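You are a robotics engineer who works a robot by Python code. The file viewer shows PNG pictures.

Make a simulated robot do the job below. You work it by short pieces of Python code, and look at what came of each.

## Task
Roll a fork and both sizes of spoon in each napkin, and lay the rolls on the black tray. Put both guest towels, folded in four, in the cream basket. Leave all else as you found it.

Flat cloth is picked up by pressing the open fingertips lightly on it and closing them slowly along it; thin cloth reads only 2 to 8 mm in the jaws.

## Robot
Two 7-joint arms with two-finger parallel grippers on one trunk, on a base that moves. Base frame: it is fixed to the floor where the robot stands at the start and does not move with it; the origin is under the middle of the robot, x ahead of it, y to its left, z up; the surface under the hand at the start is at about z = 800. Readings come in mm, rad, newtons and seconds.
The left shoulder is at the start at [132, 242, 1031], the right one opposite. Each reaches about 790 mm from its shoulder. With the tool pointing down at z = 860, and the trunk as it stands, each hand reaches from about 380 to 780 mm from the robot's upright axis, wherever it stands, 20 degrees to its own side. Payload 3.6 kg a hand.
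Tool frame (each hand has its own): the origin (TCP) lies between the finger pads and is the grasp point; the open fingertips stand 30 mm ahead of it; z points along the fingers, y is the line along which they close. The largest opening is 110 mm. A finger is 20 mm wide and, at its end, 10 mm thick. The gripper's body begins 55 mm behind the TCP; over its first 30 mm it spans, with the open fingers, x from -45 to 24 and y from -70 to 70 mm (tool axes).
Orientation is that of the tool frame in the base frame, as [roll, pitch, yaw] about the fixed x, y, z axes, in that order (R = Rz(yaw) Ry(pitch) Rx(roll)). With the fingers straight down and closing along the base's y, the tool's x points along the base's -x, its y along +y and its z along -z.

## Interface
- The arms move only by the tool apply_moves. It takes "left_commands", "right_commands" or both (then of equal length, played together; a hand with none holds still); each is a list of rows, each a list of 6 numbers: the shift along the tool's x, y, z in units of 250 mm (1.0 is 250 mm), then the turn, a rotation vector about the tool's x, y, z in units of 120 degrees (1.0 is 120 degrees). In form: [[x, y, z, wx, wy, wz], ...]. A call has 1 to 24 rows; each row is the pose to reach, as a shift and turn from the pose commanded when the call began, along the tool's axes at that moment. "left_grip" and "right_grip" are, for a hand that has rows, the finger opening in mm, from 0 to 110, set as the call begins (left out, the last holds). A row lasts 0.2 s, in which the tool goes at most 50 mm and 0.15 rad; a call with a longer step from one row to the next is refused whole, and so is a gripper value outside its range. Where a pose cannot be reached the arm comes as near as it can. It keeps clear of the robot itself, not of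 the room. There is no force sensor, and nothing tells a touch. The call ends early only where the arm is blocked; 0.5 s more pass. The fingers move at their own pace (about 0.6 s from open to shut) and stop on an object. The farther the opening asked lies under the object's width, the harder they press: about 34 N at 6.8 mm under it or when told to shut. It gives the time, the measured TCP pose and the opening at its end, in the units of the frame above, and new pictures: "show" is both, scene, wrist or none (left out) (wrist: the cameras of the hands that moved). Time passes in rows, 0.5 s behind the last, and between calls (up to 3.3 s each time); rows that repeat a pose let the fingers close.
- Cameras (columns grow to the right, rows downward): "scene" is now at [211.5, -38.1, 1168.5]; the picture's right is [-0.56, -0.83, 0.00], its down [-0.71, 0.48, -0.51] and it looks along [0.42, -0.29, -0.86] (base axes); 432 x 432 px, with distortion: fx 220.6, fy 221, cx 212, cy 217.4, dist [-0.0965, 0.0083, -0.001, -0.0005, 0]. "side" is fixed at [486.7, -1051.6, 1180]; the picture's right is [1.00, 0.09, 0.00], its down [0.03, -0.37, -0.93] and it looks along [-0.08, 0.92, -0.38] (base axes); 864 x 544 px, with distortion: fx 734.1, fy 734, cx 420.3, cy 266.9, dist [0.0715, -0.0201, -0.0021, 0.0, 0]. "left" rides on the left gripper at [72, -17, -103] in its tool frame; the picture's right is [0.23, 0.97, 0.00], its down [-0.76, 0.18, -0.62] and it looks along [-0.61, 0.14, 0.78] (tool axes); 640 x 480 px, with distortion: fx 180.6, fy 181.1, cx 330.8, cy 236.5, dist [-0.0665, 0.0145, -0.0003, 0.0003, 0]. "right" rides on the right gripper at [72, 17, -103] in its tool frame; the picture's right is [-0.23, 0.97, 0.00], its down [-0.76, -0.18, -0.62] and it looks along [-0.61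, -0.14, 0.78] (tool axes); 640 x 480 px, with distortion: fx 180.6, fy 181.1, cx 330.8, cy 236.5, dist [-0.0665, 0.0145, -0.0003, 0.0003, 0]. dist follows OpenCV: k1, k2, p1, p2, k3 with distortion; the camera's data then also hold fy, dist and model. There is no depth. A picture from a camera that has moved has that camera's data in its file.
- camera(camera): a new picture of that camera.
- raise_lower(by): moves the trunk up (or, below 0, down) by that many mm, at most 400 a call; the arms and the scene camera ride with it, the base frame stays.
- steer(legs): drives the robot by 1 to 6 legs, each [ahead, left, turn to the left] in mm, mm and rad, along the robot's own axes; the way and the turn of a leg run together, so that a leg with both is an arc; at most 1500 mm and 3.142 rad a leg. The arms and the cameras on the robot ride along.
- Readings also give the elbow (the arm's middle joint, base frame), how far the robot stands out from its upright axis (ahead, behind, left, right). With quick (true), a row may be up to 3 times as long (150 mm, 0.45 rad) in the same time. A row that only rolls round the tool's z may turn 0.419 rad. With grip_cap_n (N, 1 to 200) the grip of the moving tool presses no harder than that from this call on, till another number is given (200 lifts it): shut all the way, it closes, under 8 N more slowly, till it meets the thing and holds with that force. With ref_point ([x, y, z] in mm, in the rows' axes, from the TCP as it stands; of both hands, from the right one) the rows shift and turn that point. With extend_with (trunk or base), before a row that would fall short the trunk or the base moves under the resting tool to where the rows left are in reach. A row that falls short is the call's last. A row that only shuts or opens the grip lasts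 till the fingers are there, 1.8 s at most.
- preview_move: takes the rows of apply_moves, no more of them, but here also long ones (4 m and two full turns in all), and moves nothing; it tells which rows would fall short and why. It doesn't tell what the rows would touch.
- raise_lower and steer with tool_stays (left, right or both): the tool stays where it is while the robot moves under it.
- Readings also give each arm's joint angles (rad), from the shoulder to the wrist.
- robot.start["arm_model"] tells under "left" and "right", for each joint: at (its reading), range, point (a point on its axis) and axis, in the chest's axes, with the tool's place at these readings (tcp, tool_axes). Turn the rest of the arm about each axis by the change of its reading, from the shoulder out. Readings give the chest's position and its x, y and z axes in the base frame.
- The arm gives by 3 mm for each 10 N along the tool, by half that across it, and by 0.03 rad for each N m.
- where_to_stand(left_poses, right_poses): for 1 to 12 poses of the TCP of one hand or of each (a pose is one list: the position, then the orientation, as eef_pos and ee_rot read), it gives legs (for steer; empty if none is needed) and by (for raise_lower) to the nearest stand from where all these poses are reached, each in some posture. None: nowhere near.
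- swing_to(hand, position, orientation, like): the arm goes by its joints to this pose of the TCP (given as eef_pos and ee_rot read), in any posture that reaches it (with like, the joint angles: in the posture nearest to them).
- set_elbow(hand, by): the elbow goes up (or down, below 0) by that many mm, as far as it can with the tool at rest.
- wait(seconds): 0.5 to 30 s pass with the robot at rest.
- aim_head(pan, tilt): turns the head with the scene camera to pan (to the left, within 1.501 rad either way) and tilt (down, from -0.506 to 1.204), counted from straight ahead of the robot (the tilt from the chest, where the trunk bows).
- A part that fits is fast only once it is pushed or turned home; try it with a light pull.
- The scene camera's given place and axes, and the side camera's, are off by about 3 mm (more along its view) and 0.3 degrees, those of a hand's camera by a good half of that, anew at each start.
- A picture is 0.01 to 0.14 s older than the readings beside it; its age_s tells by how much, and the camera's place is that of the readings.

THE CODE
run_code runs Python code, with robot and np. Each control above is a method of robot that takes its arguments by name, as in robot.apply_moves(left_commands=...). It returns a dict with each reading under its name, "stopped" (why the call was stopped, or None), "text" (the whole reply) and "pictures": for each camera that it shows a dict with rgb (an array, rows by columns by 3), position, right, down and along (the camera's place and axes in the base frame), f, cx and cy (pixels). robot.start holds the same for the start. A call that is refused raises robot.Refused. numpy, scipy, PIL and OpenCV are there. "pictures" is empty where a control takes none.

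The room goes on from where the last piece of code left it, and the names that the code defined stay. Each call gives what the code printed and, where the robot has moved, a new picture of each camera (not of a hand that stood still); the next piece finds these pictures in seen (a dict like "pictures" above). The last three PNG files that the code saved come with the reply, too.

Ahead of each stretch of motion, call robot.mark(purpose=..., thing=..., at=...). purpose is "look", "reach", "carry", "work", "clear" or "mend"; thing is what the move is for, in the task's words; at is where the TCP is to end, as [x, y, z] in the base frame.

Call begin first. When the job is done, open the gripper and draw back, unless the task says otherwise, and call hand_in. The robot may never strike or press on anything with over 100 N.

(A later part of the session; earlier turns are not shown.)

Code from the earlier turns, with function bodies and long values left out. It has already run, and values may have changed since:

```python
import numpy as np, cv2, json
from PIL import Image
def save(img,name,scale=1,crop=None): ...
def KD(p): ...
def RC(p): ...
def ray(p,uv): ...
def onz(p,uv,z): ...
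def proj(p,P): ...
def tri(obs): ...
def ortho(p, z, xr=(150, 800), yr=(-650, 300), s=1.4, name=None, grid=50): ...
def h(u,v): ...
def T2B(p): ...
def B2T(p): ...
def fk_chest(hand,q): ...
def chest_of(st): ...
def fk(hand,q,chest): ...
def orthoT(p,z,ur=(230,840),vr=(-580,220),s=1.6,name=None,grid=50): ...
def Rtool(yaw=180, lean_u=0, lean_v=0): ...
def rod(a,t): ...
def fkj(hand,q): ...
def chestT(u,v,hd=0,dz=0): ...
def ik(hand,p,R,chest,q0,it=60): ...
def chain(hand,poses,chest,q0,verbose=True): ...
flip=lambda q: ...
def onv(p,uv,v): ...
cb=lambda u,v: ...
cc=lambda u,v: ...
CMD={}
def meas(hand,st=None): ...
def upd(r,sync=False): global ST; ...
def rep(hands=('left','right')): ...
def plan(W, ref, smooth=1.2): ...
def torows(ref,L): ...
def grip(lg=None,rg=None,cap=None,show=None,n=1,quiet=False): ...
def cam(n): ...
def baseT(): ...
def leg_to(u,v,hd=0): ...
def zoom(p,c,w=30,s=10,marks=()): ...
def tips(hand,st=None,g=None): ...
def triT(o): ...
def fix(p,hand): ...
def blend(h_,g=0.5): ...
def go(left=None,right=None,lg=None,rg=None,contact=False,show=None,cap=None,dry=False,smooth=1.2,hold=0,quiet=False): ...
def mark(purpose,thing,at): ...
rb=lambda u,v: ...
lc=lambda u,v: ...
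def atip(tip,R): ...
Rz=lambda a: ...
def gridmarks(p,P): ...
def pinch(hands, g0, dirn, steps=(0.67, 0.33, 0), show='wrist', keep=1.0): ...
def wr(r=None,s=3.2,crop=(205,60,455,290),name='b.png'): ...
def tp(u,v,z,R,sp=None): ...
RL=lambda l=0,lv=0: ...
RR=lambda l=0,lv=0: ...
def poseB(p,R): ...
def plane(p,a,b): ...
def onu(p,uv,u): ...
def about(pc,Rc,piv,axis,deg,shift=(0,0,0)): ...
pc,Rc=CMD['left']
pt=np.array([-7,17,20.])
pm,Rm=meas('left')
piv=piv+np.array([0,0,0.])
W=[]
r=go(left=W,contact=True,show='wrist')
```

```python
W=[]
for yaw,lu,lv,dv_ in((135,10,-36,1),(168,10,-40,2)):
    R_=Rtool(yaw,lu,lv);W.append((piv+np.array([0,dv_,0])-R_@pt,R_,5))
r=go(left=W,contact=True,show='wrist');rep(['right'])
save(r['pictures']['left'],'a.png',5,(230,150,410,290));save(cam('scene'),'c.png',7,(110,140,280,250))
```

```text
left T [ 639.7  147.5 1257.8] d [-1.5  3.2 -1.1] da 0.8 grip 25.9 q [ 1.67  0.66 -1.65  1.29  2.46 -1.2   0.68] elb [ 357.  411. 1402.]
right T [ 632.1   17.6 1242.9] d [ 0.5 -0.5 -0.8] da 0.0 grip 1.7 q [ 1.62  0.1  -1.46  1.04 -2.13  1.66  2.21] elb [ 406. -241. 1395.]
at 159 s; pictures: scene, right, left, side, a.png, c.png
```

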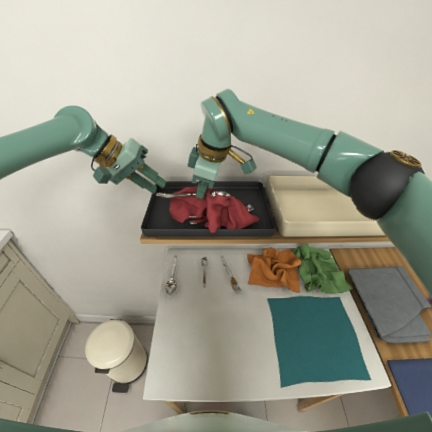

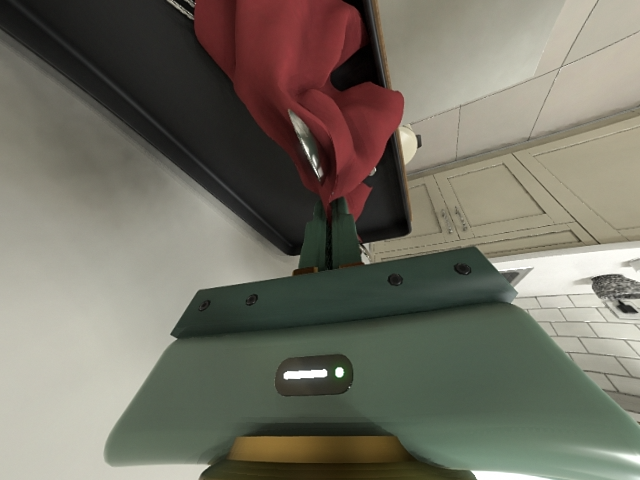

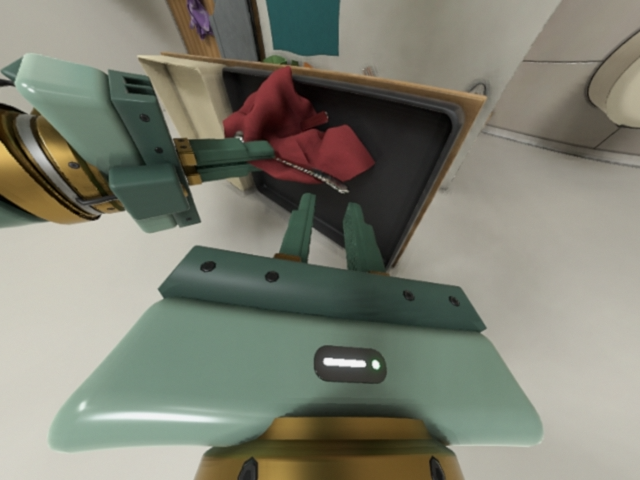

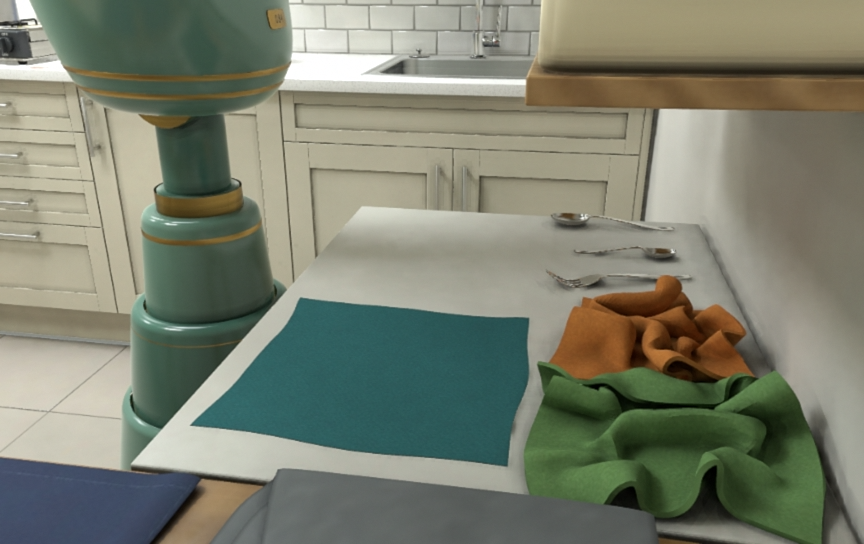

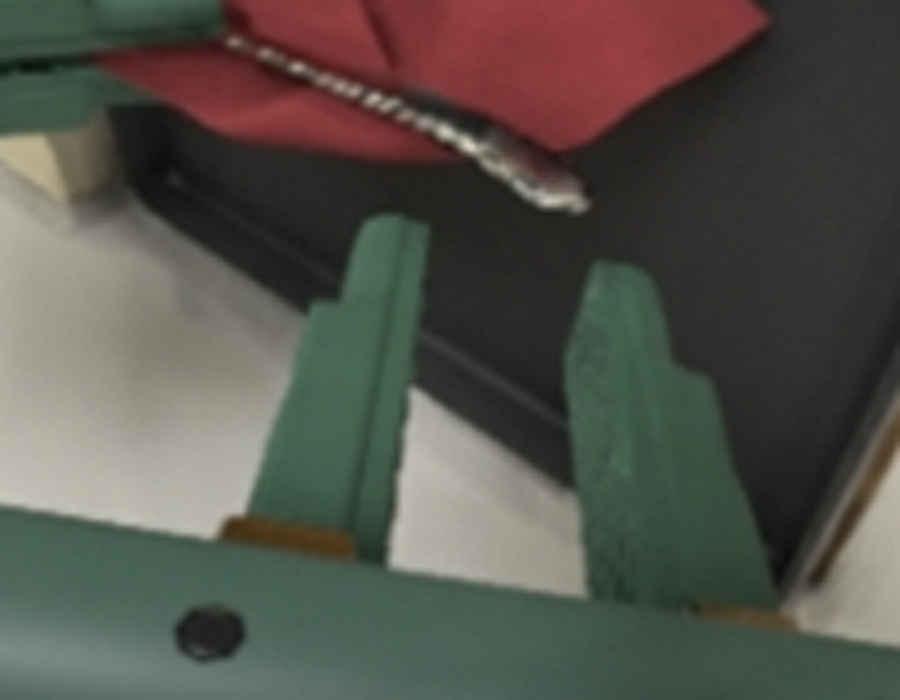

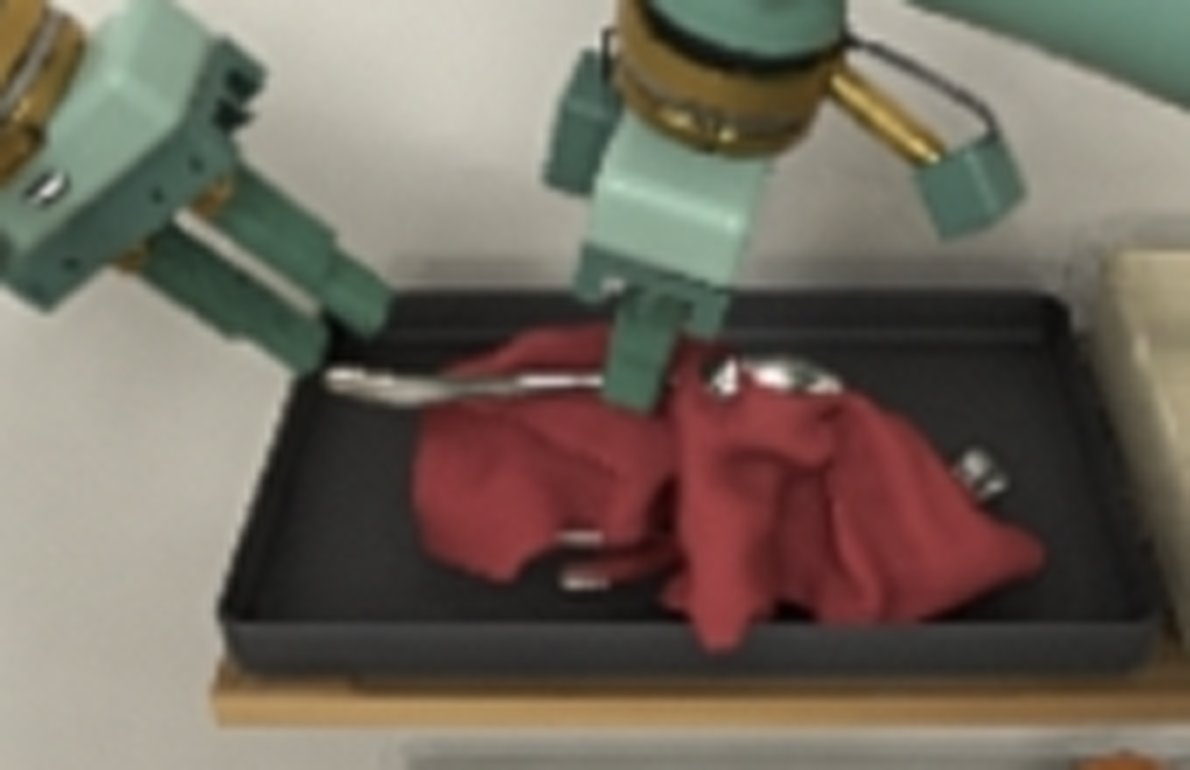

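```python
pl,pr=fix(cam('left'),'left'),fix(cam('right'),'right');scn=cam('scene')
Image.fromarray(zoom(pl,(295,140),80,6)).save('a.png');Image.fromarray(zoom(pr,(325,160),80,6)).save('b.png');save(scn,'c.png',9,(140,165,275,240))
```

```text
at 161 s; pictures: a.png, b.png, c.png
```

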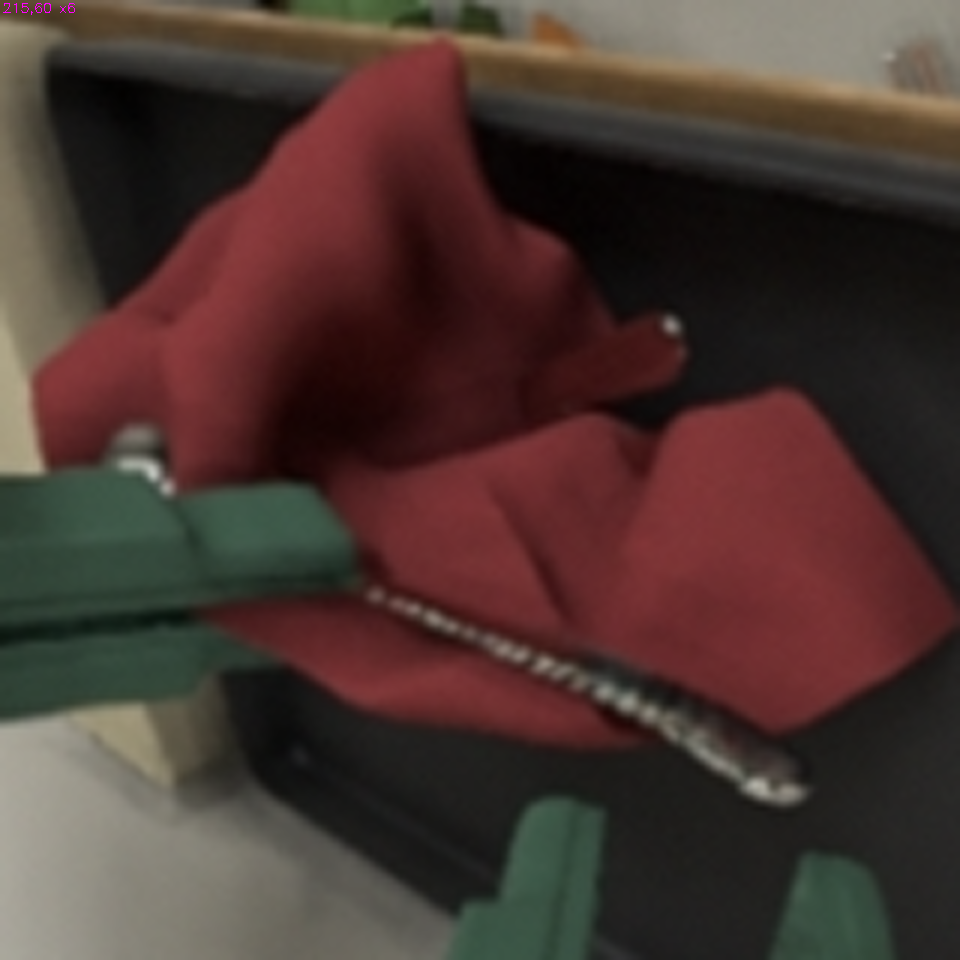

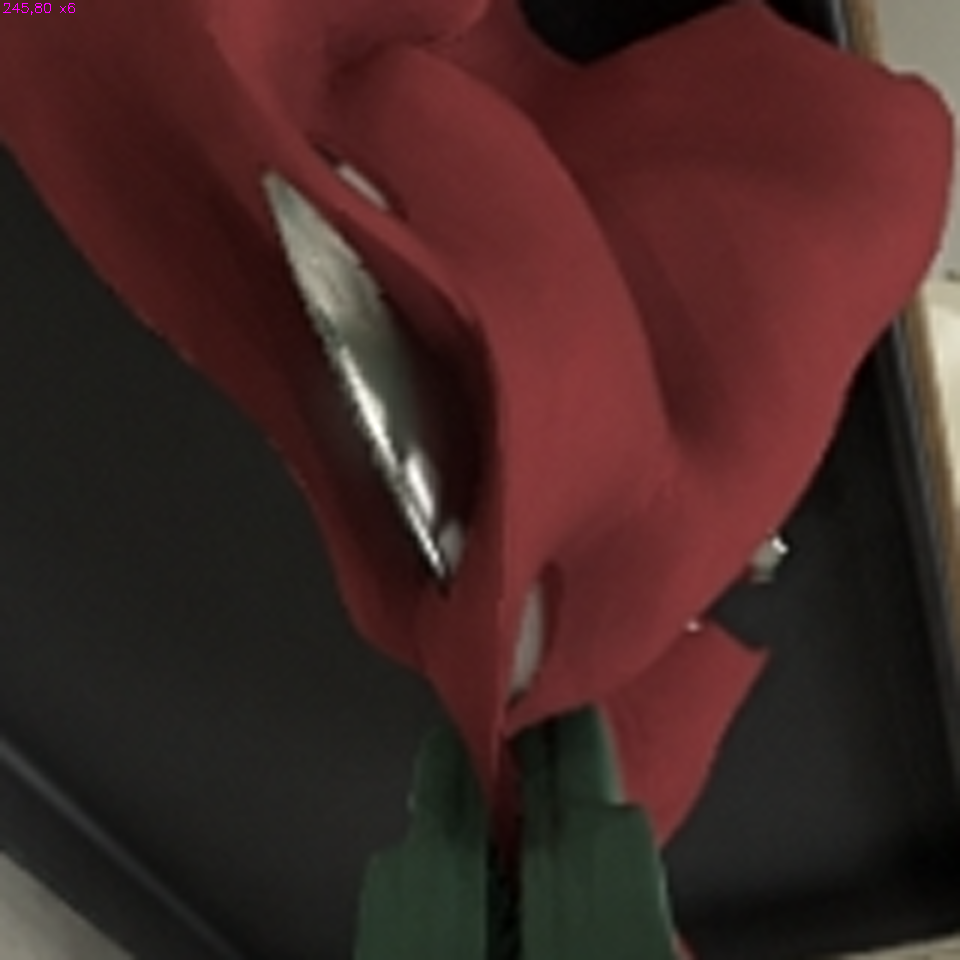

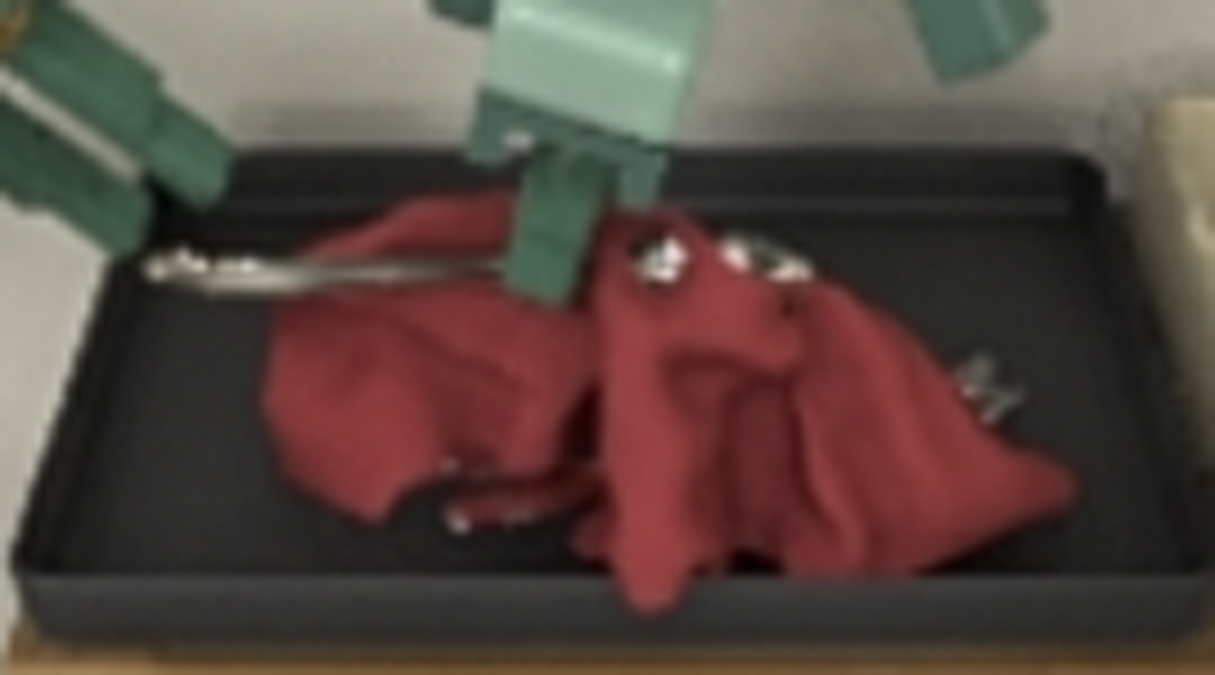

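```python
S={k:cam(k) for k in('scene','side','left','right')}
save(S['scene'],'a.png',2.4)
Image.fromarray(np.hstack([cv2.resize(np.ascontiguousarray(S[k]['rgb'][20:400,130:530]),None,fx=2.3,fy=2.3,interpolation=cv2.INTER_CUBIC) for k in('left','right')])).save('b.png')
save(S['side'],'c.png',1.6)
rep()
for k in S: print(k,B2T(S[k]['position']).round())
```

```text
left T [ 639.7  147.5 1257.8] d [-1.5  3.2 -1.1] da 0.8 grip 25.9 q [ 1.67  0.66 -1.65  1.29  2.46 -1.2   0.68] elb [ 357.  411. 1402.]
right T [ 632.1   17.6 1242.9] d [ 0.5 -0.5 -0.8] da 0.0 grip 1.7 q [ 1.62  0.1  -1.46  1.04 -2.13  1.66  2.21] elb [ 406. -241. 1395.]
scene [1.71e+02 1.00e+00 1.55e+03]
side [ 593. -995. 1180.]
left [ 550.  202. 1329.]
right [ 585.  -72. 1322.]
at 161 s; pictures: a.png, b.png, c.png
```

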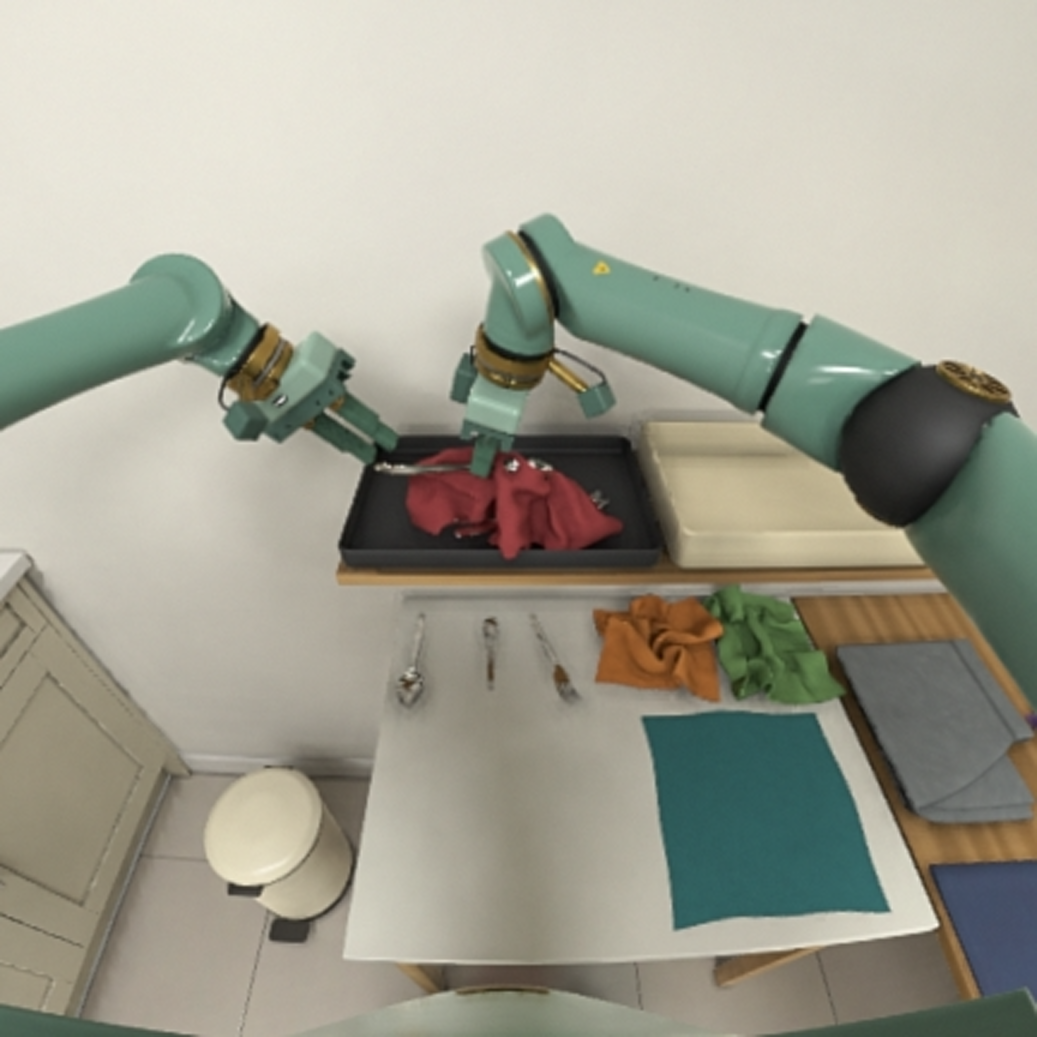

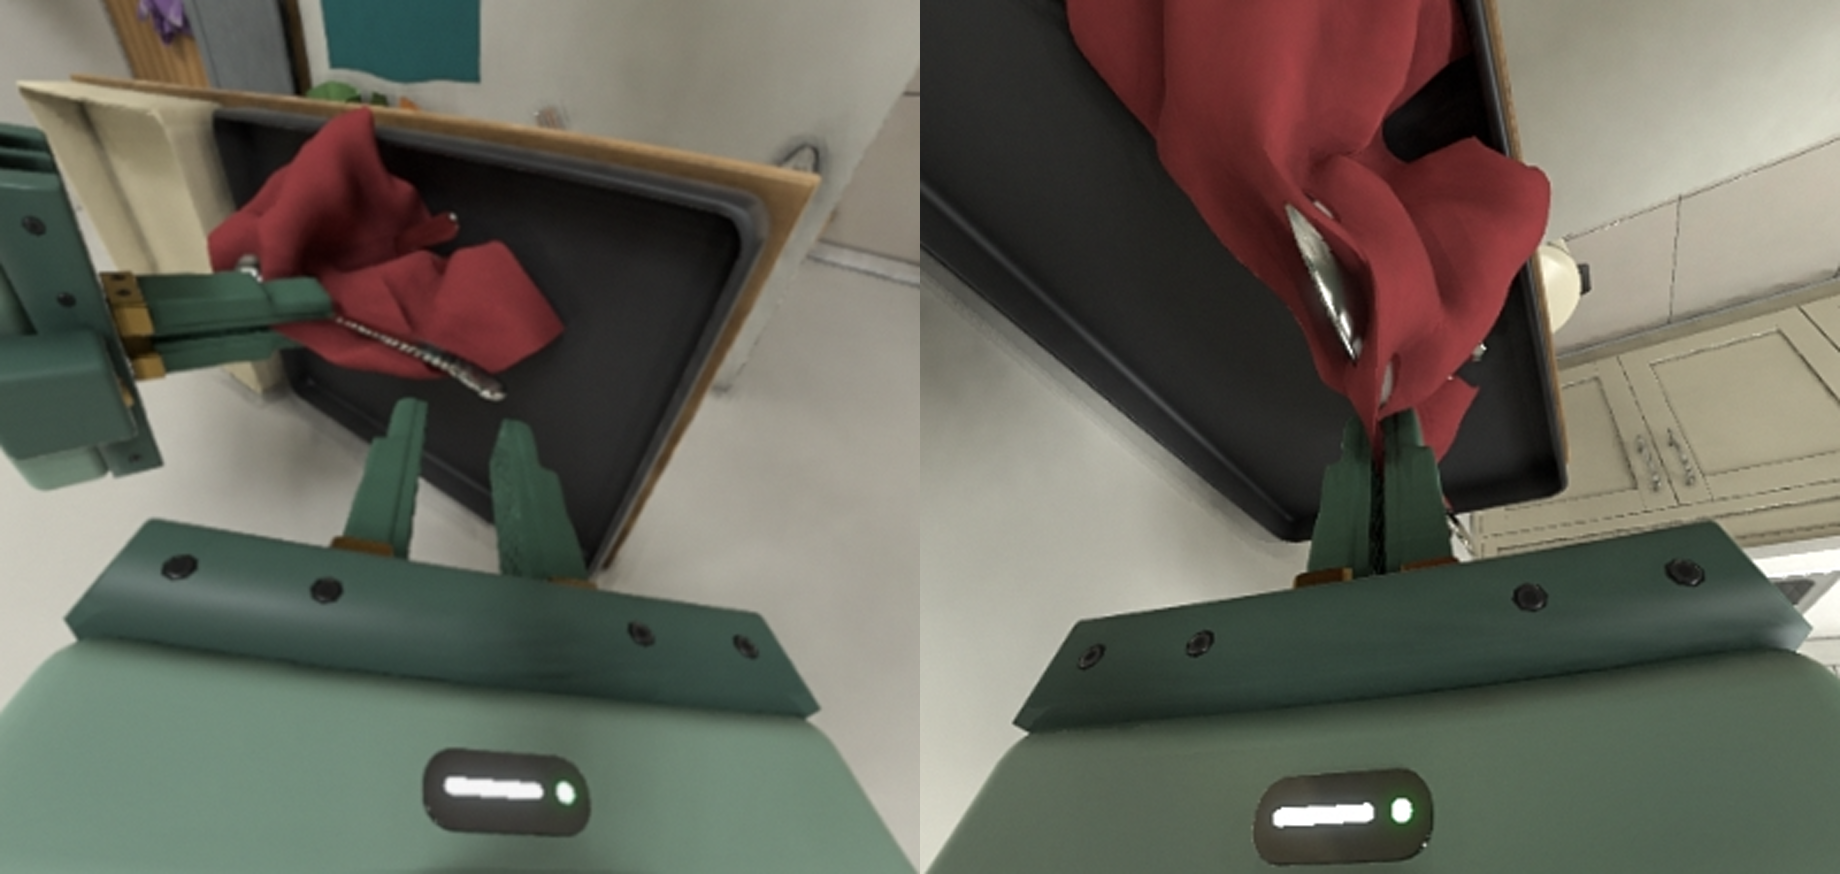

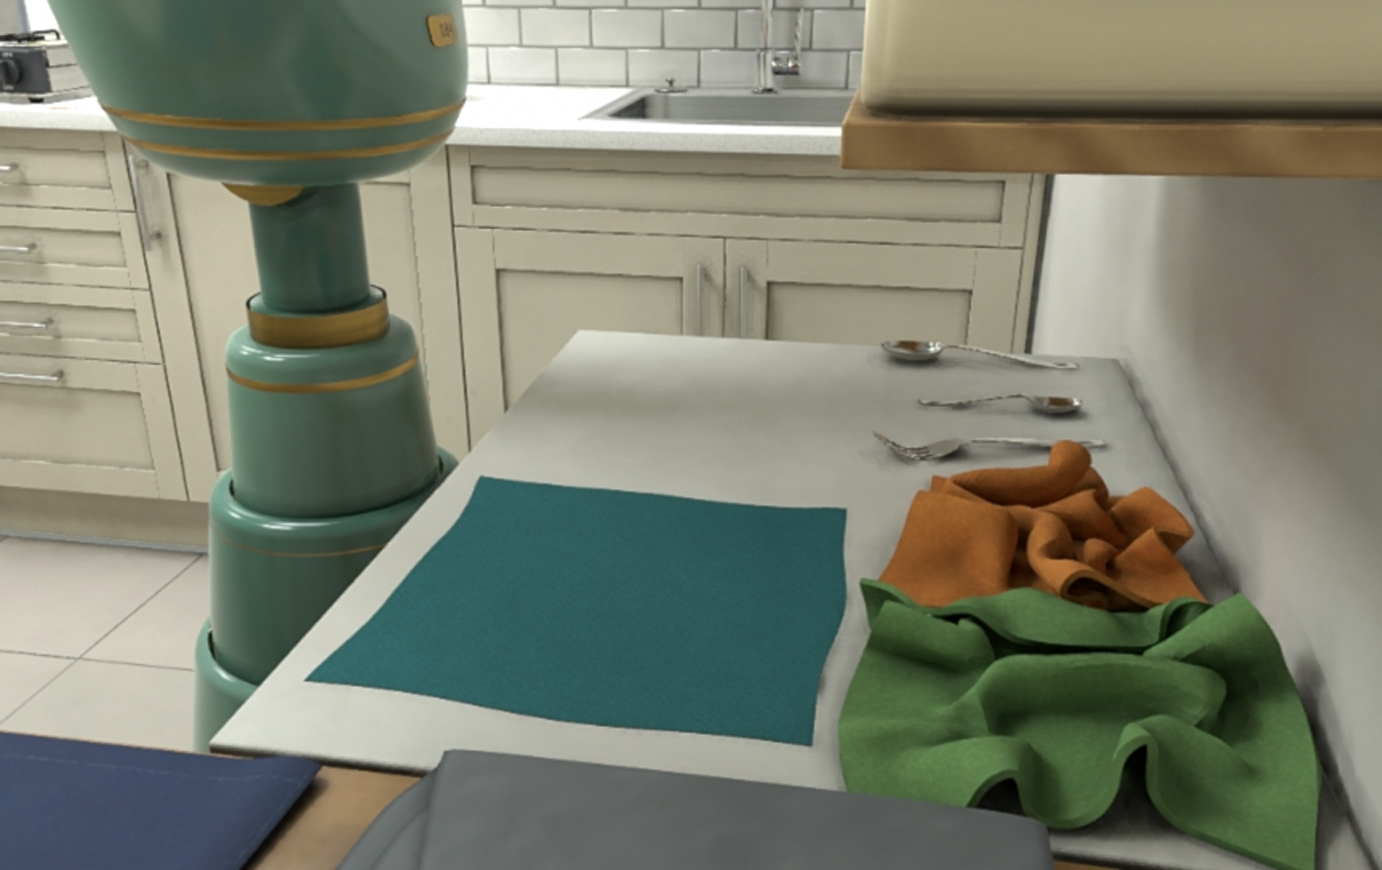

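```python
save(S['scene'],'a.png',10,(140,170,290,245))
save(S['left'],'b.png',7,(200,60,400,230))
save(S['right'],'c.png',7,(240,50,420,280))
```

```text
at 161 s; pictures: a.png, b.png, c.png
```

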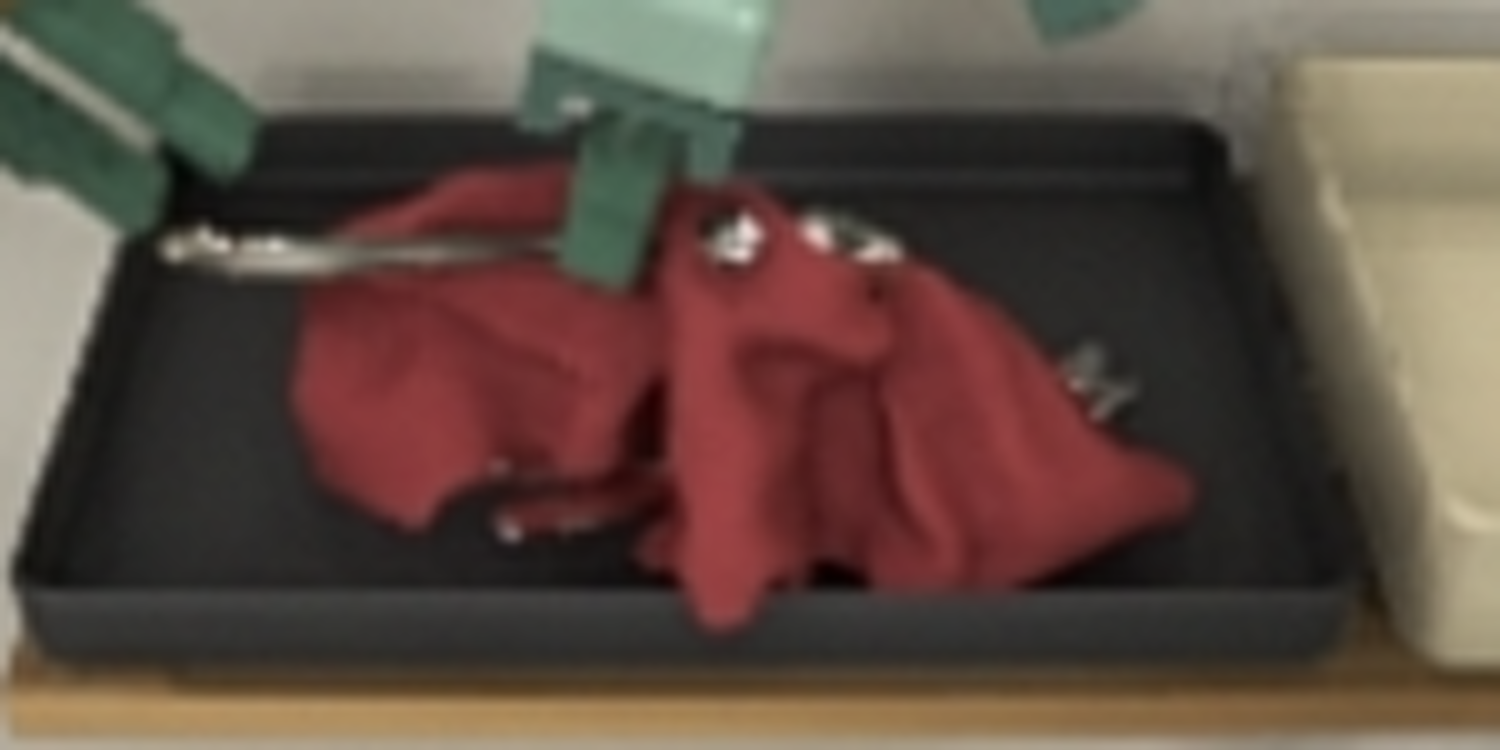

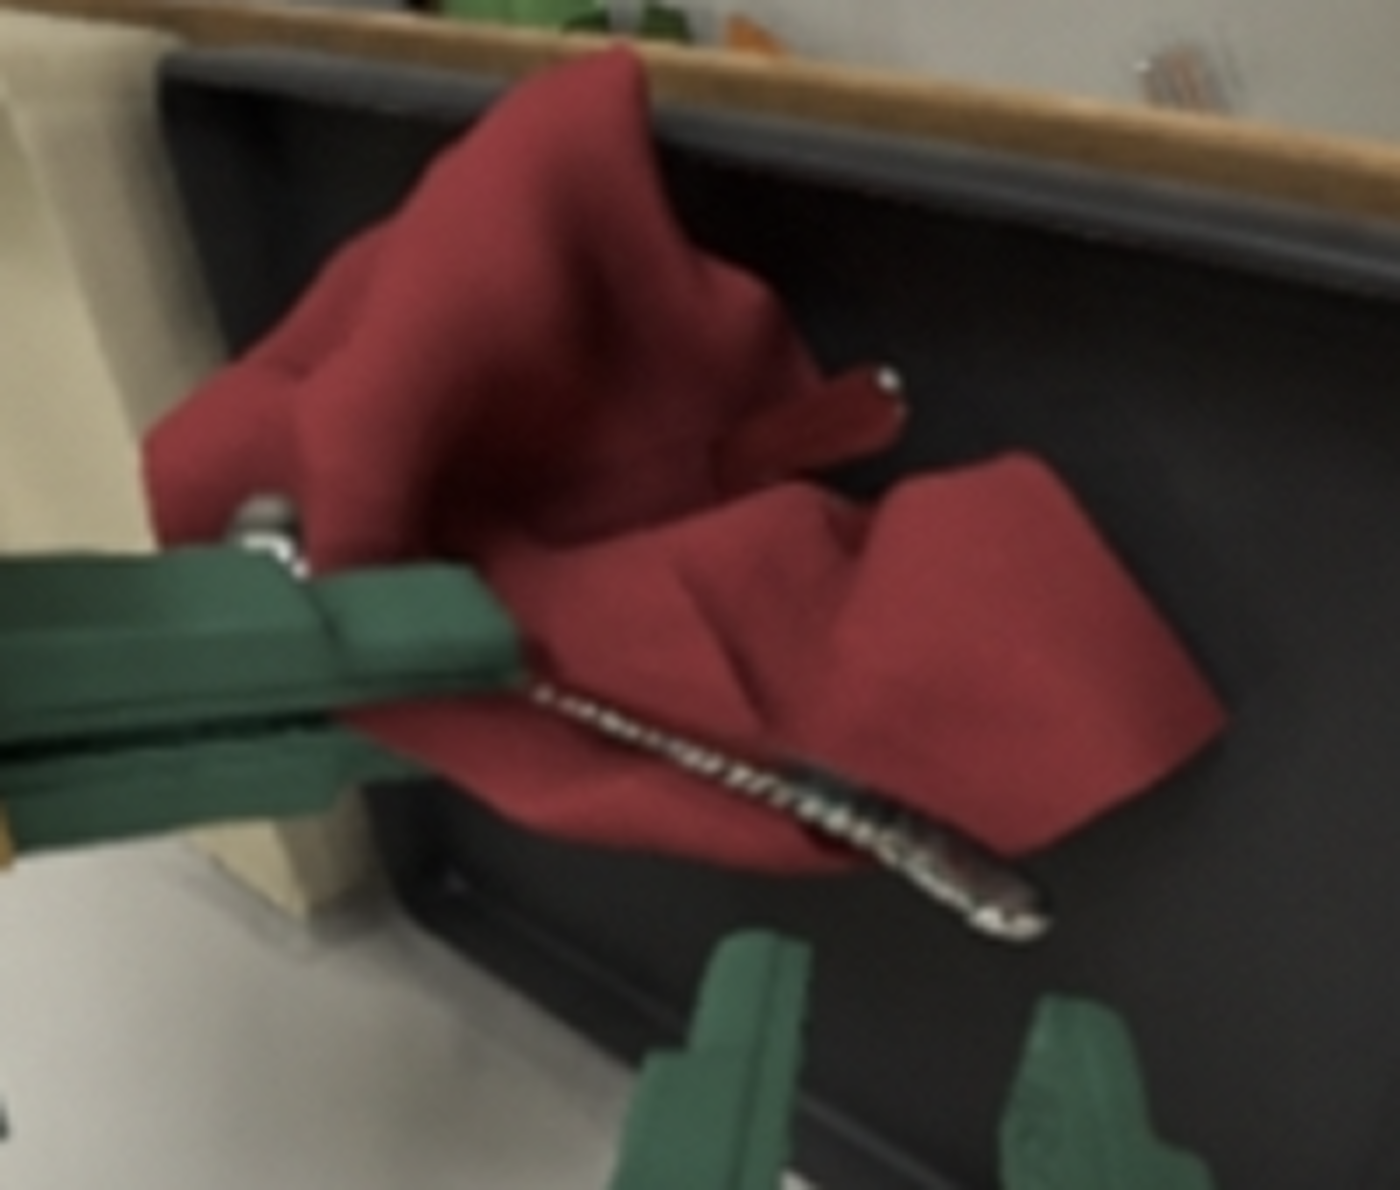

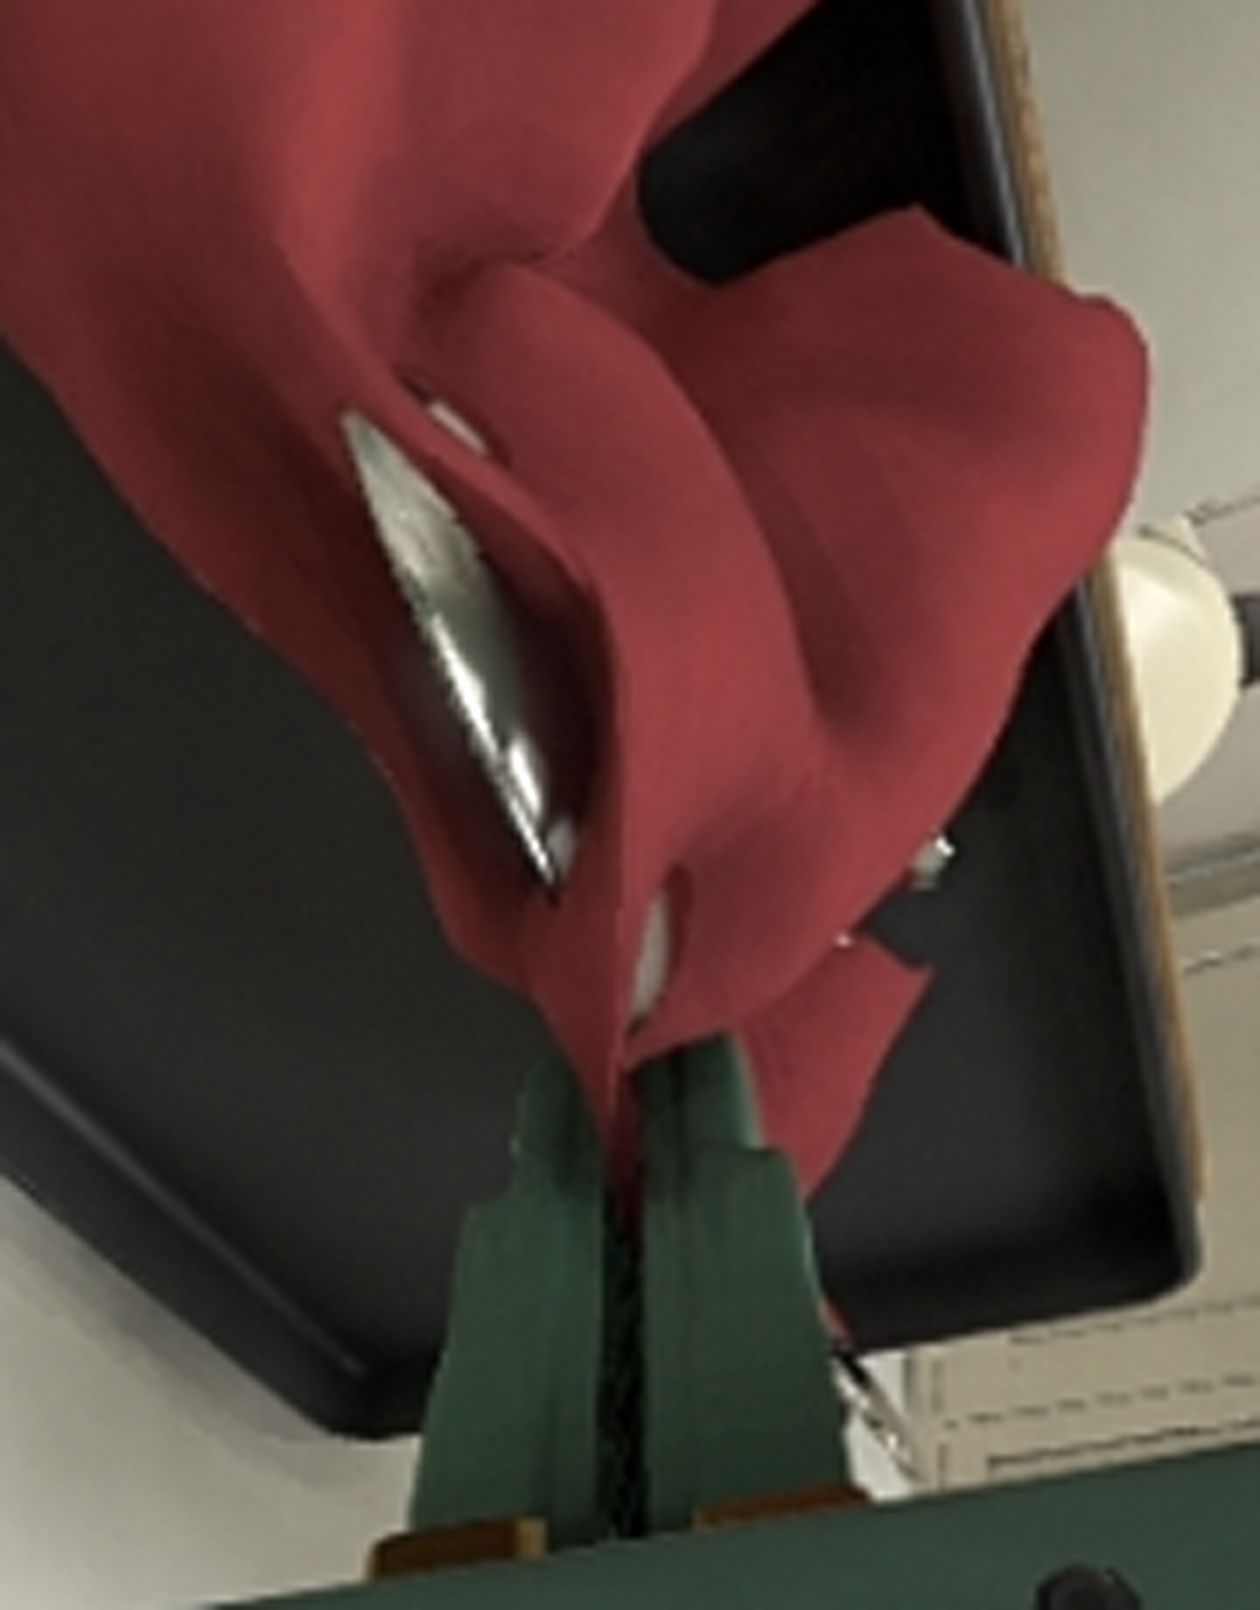

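```python
def px(x0,y0,s,x,y): return (x0+(x+.5)/s-.5,y0+(y+.5)/s-.5)
Lc=fix(S['left'],'left');Rc_=fix(S['right'],'right');Sc=S['scene']
print('end',triT([(Sc,px(140,170,10,163,247)),(Lc,px(200,60,7,1040,925))]))
# plane through the scene camera and the handle line
d1=ray(Sc,px(140,170,10,230,252))[0];d2=ray(Sc,px(140,170,10,550,245))[0]
n=np.cross(d1,d2);o=np.array(Sc['position'])
for q in[(540,690),(640,735),(740,775),(840,815),(940,865),(1020,905)]:
    d=ray(Lc,px(200,60,7,*q))[0];oo=np.array(Lc['position']);t=n@(o-oo)/(n@d);X=oo+t*d
    print(q,B2T(X).round(1),'right px',((proj(Rc_,X)-[240,50])*7).round())
print(np.array([B2T(x) for x in tips('right')]).round())
print(np.array([B2T(x) for x in tips('left')]).round())
```

```text
end (array([ 627.7,  142.2, 1229. ]), [1.9, 1.9])
(540, 690) [ 639.    40.1 1219.2] right px [ 696. 1201.]
(640, 735) [ 638.9   62.6 1218.8] right px [ 758. 1296.]
(740, 775) [ 636.9   84.3 1219.6] right px [ 820. 1376.]
(840, 815) [ 635.1  103.5 1220.5] right px [ 867. 1439.]
(940, 865) [ 636.3  119.  1219.3] right px [ 886. 1476.]
(1020, 905) [ 637.2  130.8 1218.4] right px [ 898. 1501.]
[[ 640.   34. 1217.]
 [ 637.   15. 1212.]
 [ 650.   32. 1218.]
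 [ 646.   13. 1213.]
 [ 638.   34. 1217.]
 [ 635.   15. 1212.]
 [ 629.   36. 1215.]
 [ 625.   17. 1210.]]
[[ 652.  118. 1245.]
 [ 633.  119. 1240.]
 [ 650.  110. 1251.]
 [ 631.  111. 1246.]
 [ 657.  138. 1230.]
 [ 638.  139. 1225.]
 [ 659.  146. 1224.]
 [ 640.  147. 1219.]]
at 161 s; pictures: none, as the robot has not moved
```

```python
Rg=Rz(2)@RL(8,-25)
Rm=Rtool(130,9,-33)
W=[tp(645,138,1252,Rtool(160,10,-39)),tp(640,120,1256,Rm),tp(634,108,1246,Rg),tp(637.5,95,1212,Rg,14)]
go(left=W,dry=True)
mark('mend','large spoon',atip((637.5,95,1212),Rg))
r=go(left=W,lg=30,show='both')
P={k:cam(k) for k in('left','right')}
wr({'pictures':P});save(r['pictures']['scene'],'a.png',8,(130,150,290,250))
```

```text
14 rows; every row is in reach
left T [ 635.2  106.8 1239.8] d [ 2.4 -0.6  0.9] da 0.2 grip 30.0 q [ 1.6   0.5  -1.49  1.28  2.17 -1.46 -0.33] elb [ 379.  368. 1392.]
at 164 s; pictures: scene, left, side, b.png, a.png
```

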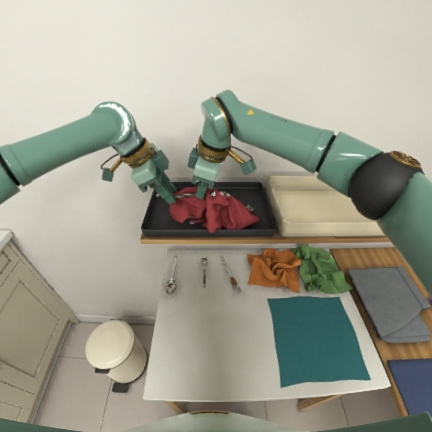

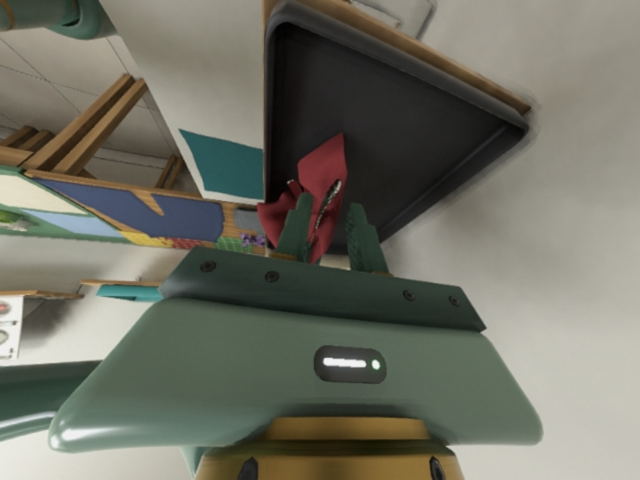

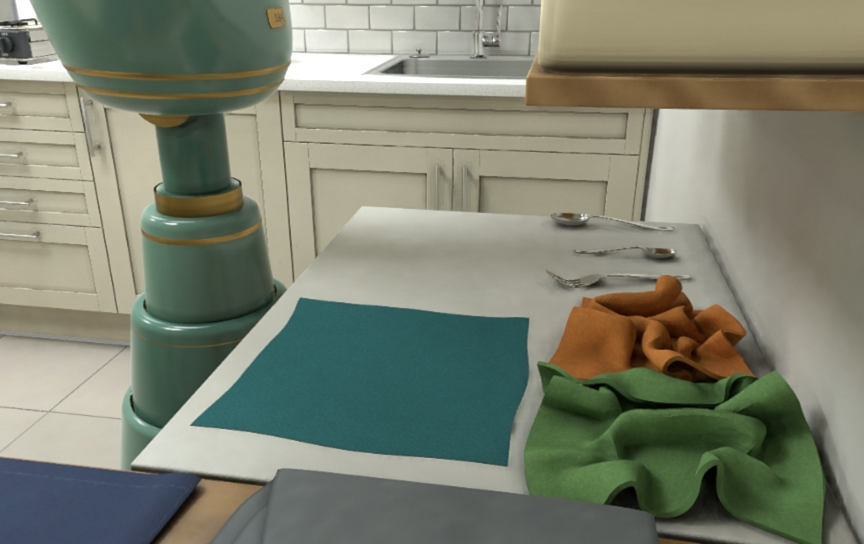

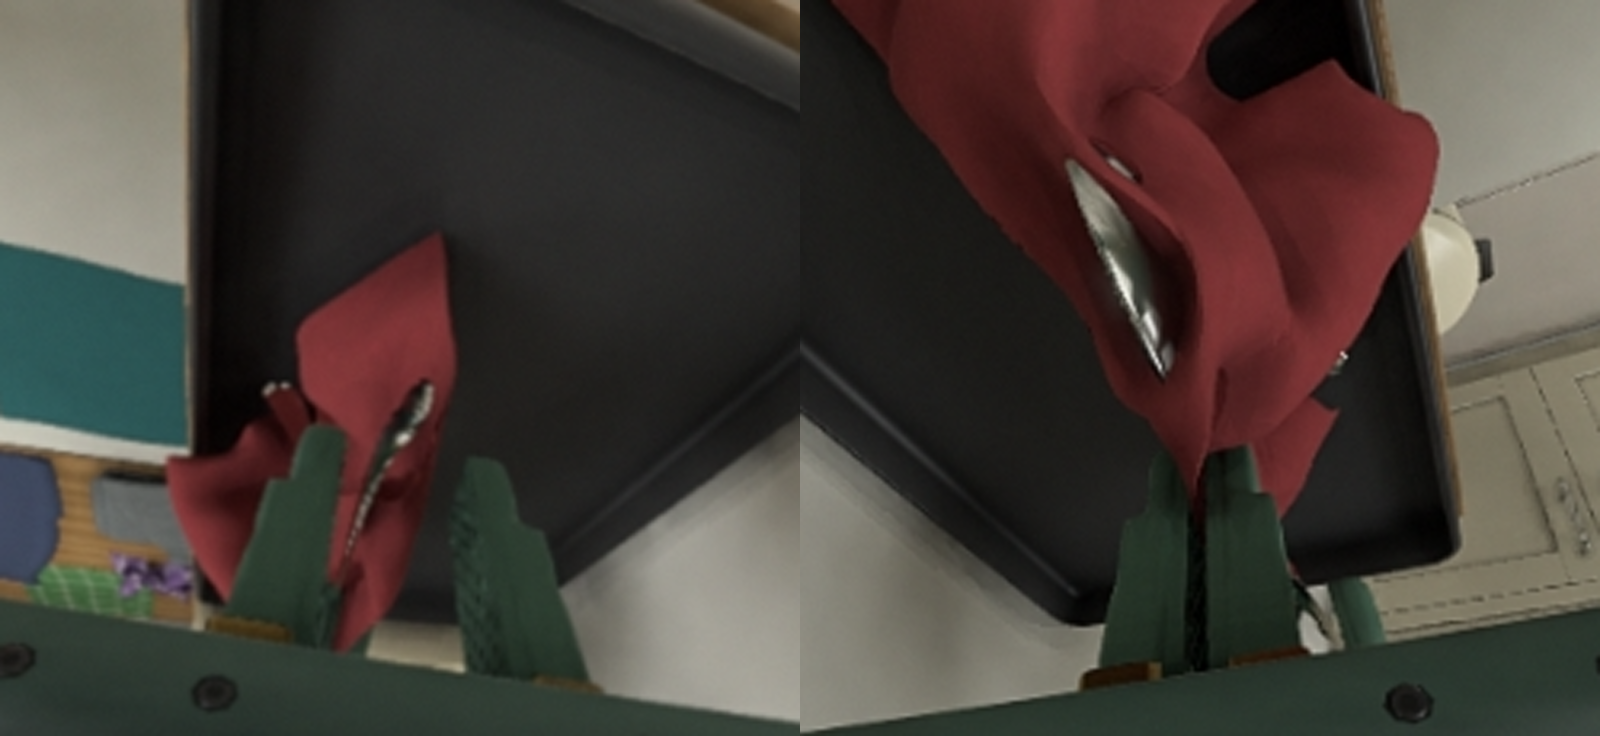

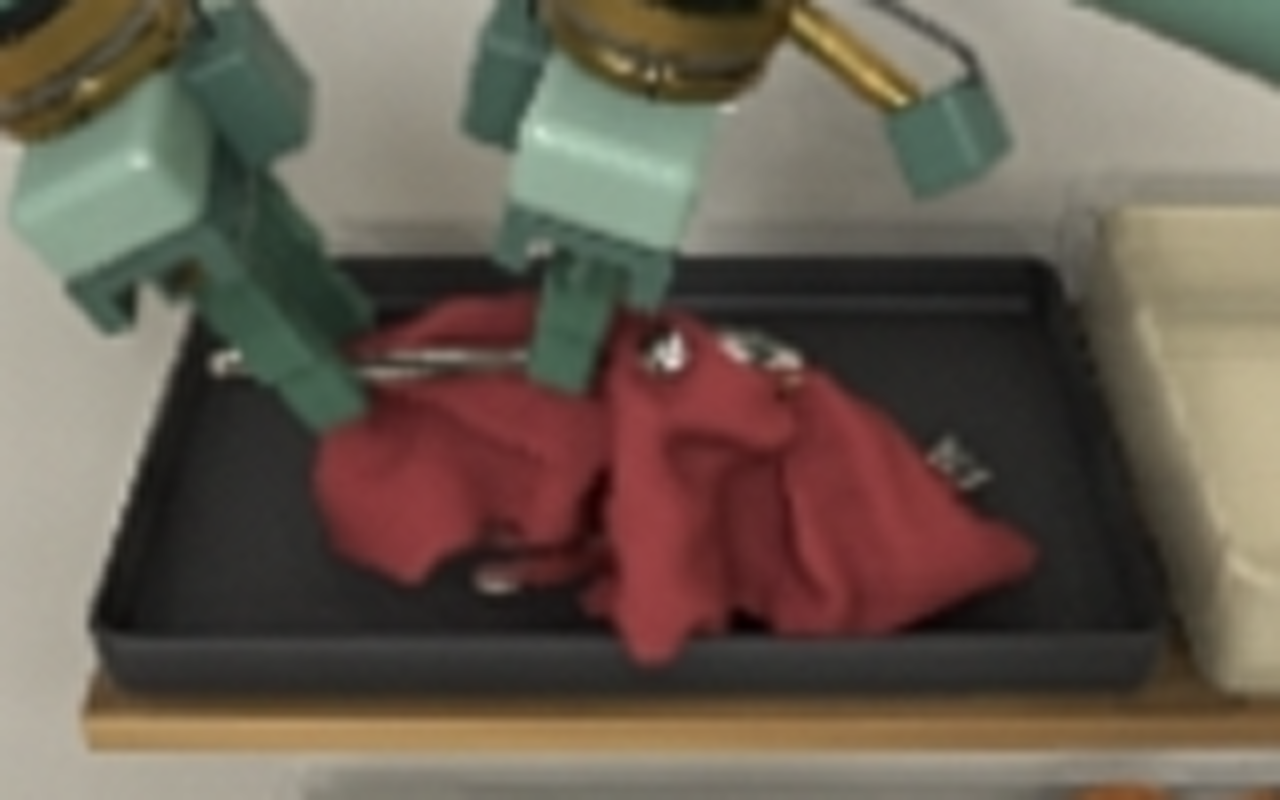

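```python
L2c=fix(P['left'],'left');Sc2=r['pictures']['scene']
print(triT([(L2c,px(205,60,3.2,428,382)),(Lc,px(200,60,7,1035,925))]))
pl,Rl=meas('left')
for q in[(428,382),(408,430),(385,470),(362,515),(348,555)]:
    d=ray(L2c,px(205,60,3.2,*q))[0];oo=np.array(L2c['position']);t=n@(o-oo)/(n@d);X=B2T(oo+t*d)
    print(q,X.round(1),'tool',(Rl.T@(X-pl)).round(1))
for X in [(636.9,84.3,1219.6),(635.1,103.5,1220.5),(637.2,130.8,1218.4)]: print((Rl.T@(np.array(X)-pl)).round(1))
save(P['left'],'a.png',10,(280,150,390,260))
```

```text
(array([ 632.3,  138.8, 1224.6]), [1.5, 1.5])
(428, 382) [ 632.3  137.8 1221.6] tool [35.8 -2.3  3.2]
(408, 430) [ 633.   123.1 1221.5] tool [22.5 -3.   9.4]
(385, 470) [ 631.8  109.5 1222.7] tool [ 9.7 -5.3 13.8]
(362, 515) [ 631.    90.2 1223.7] tool [-8.1 -7.7 20.7]
(348, 555) [ 632.7   66.  1223.1] tool [-29.9  -8.5  31.4]
[-12.   -3.   27.7]
[ 5.1 -2.9 18.7]
[30.7  1.5  9.7]
at 164 s; pictures: a.png
```

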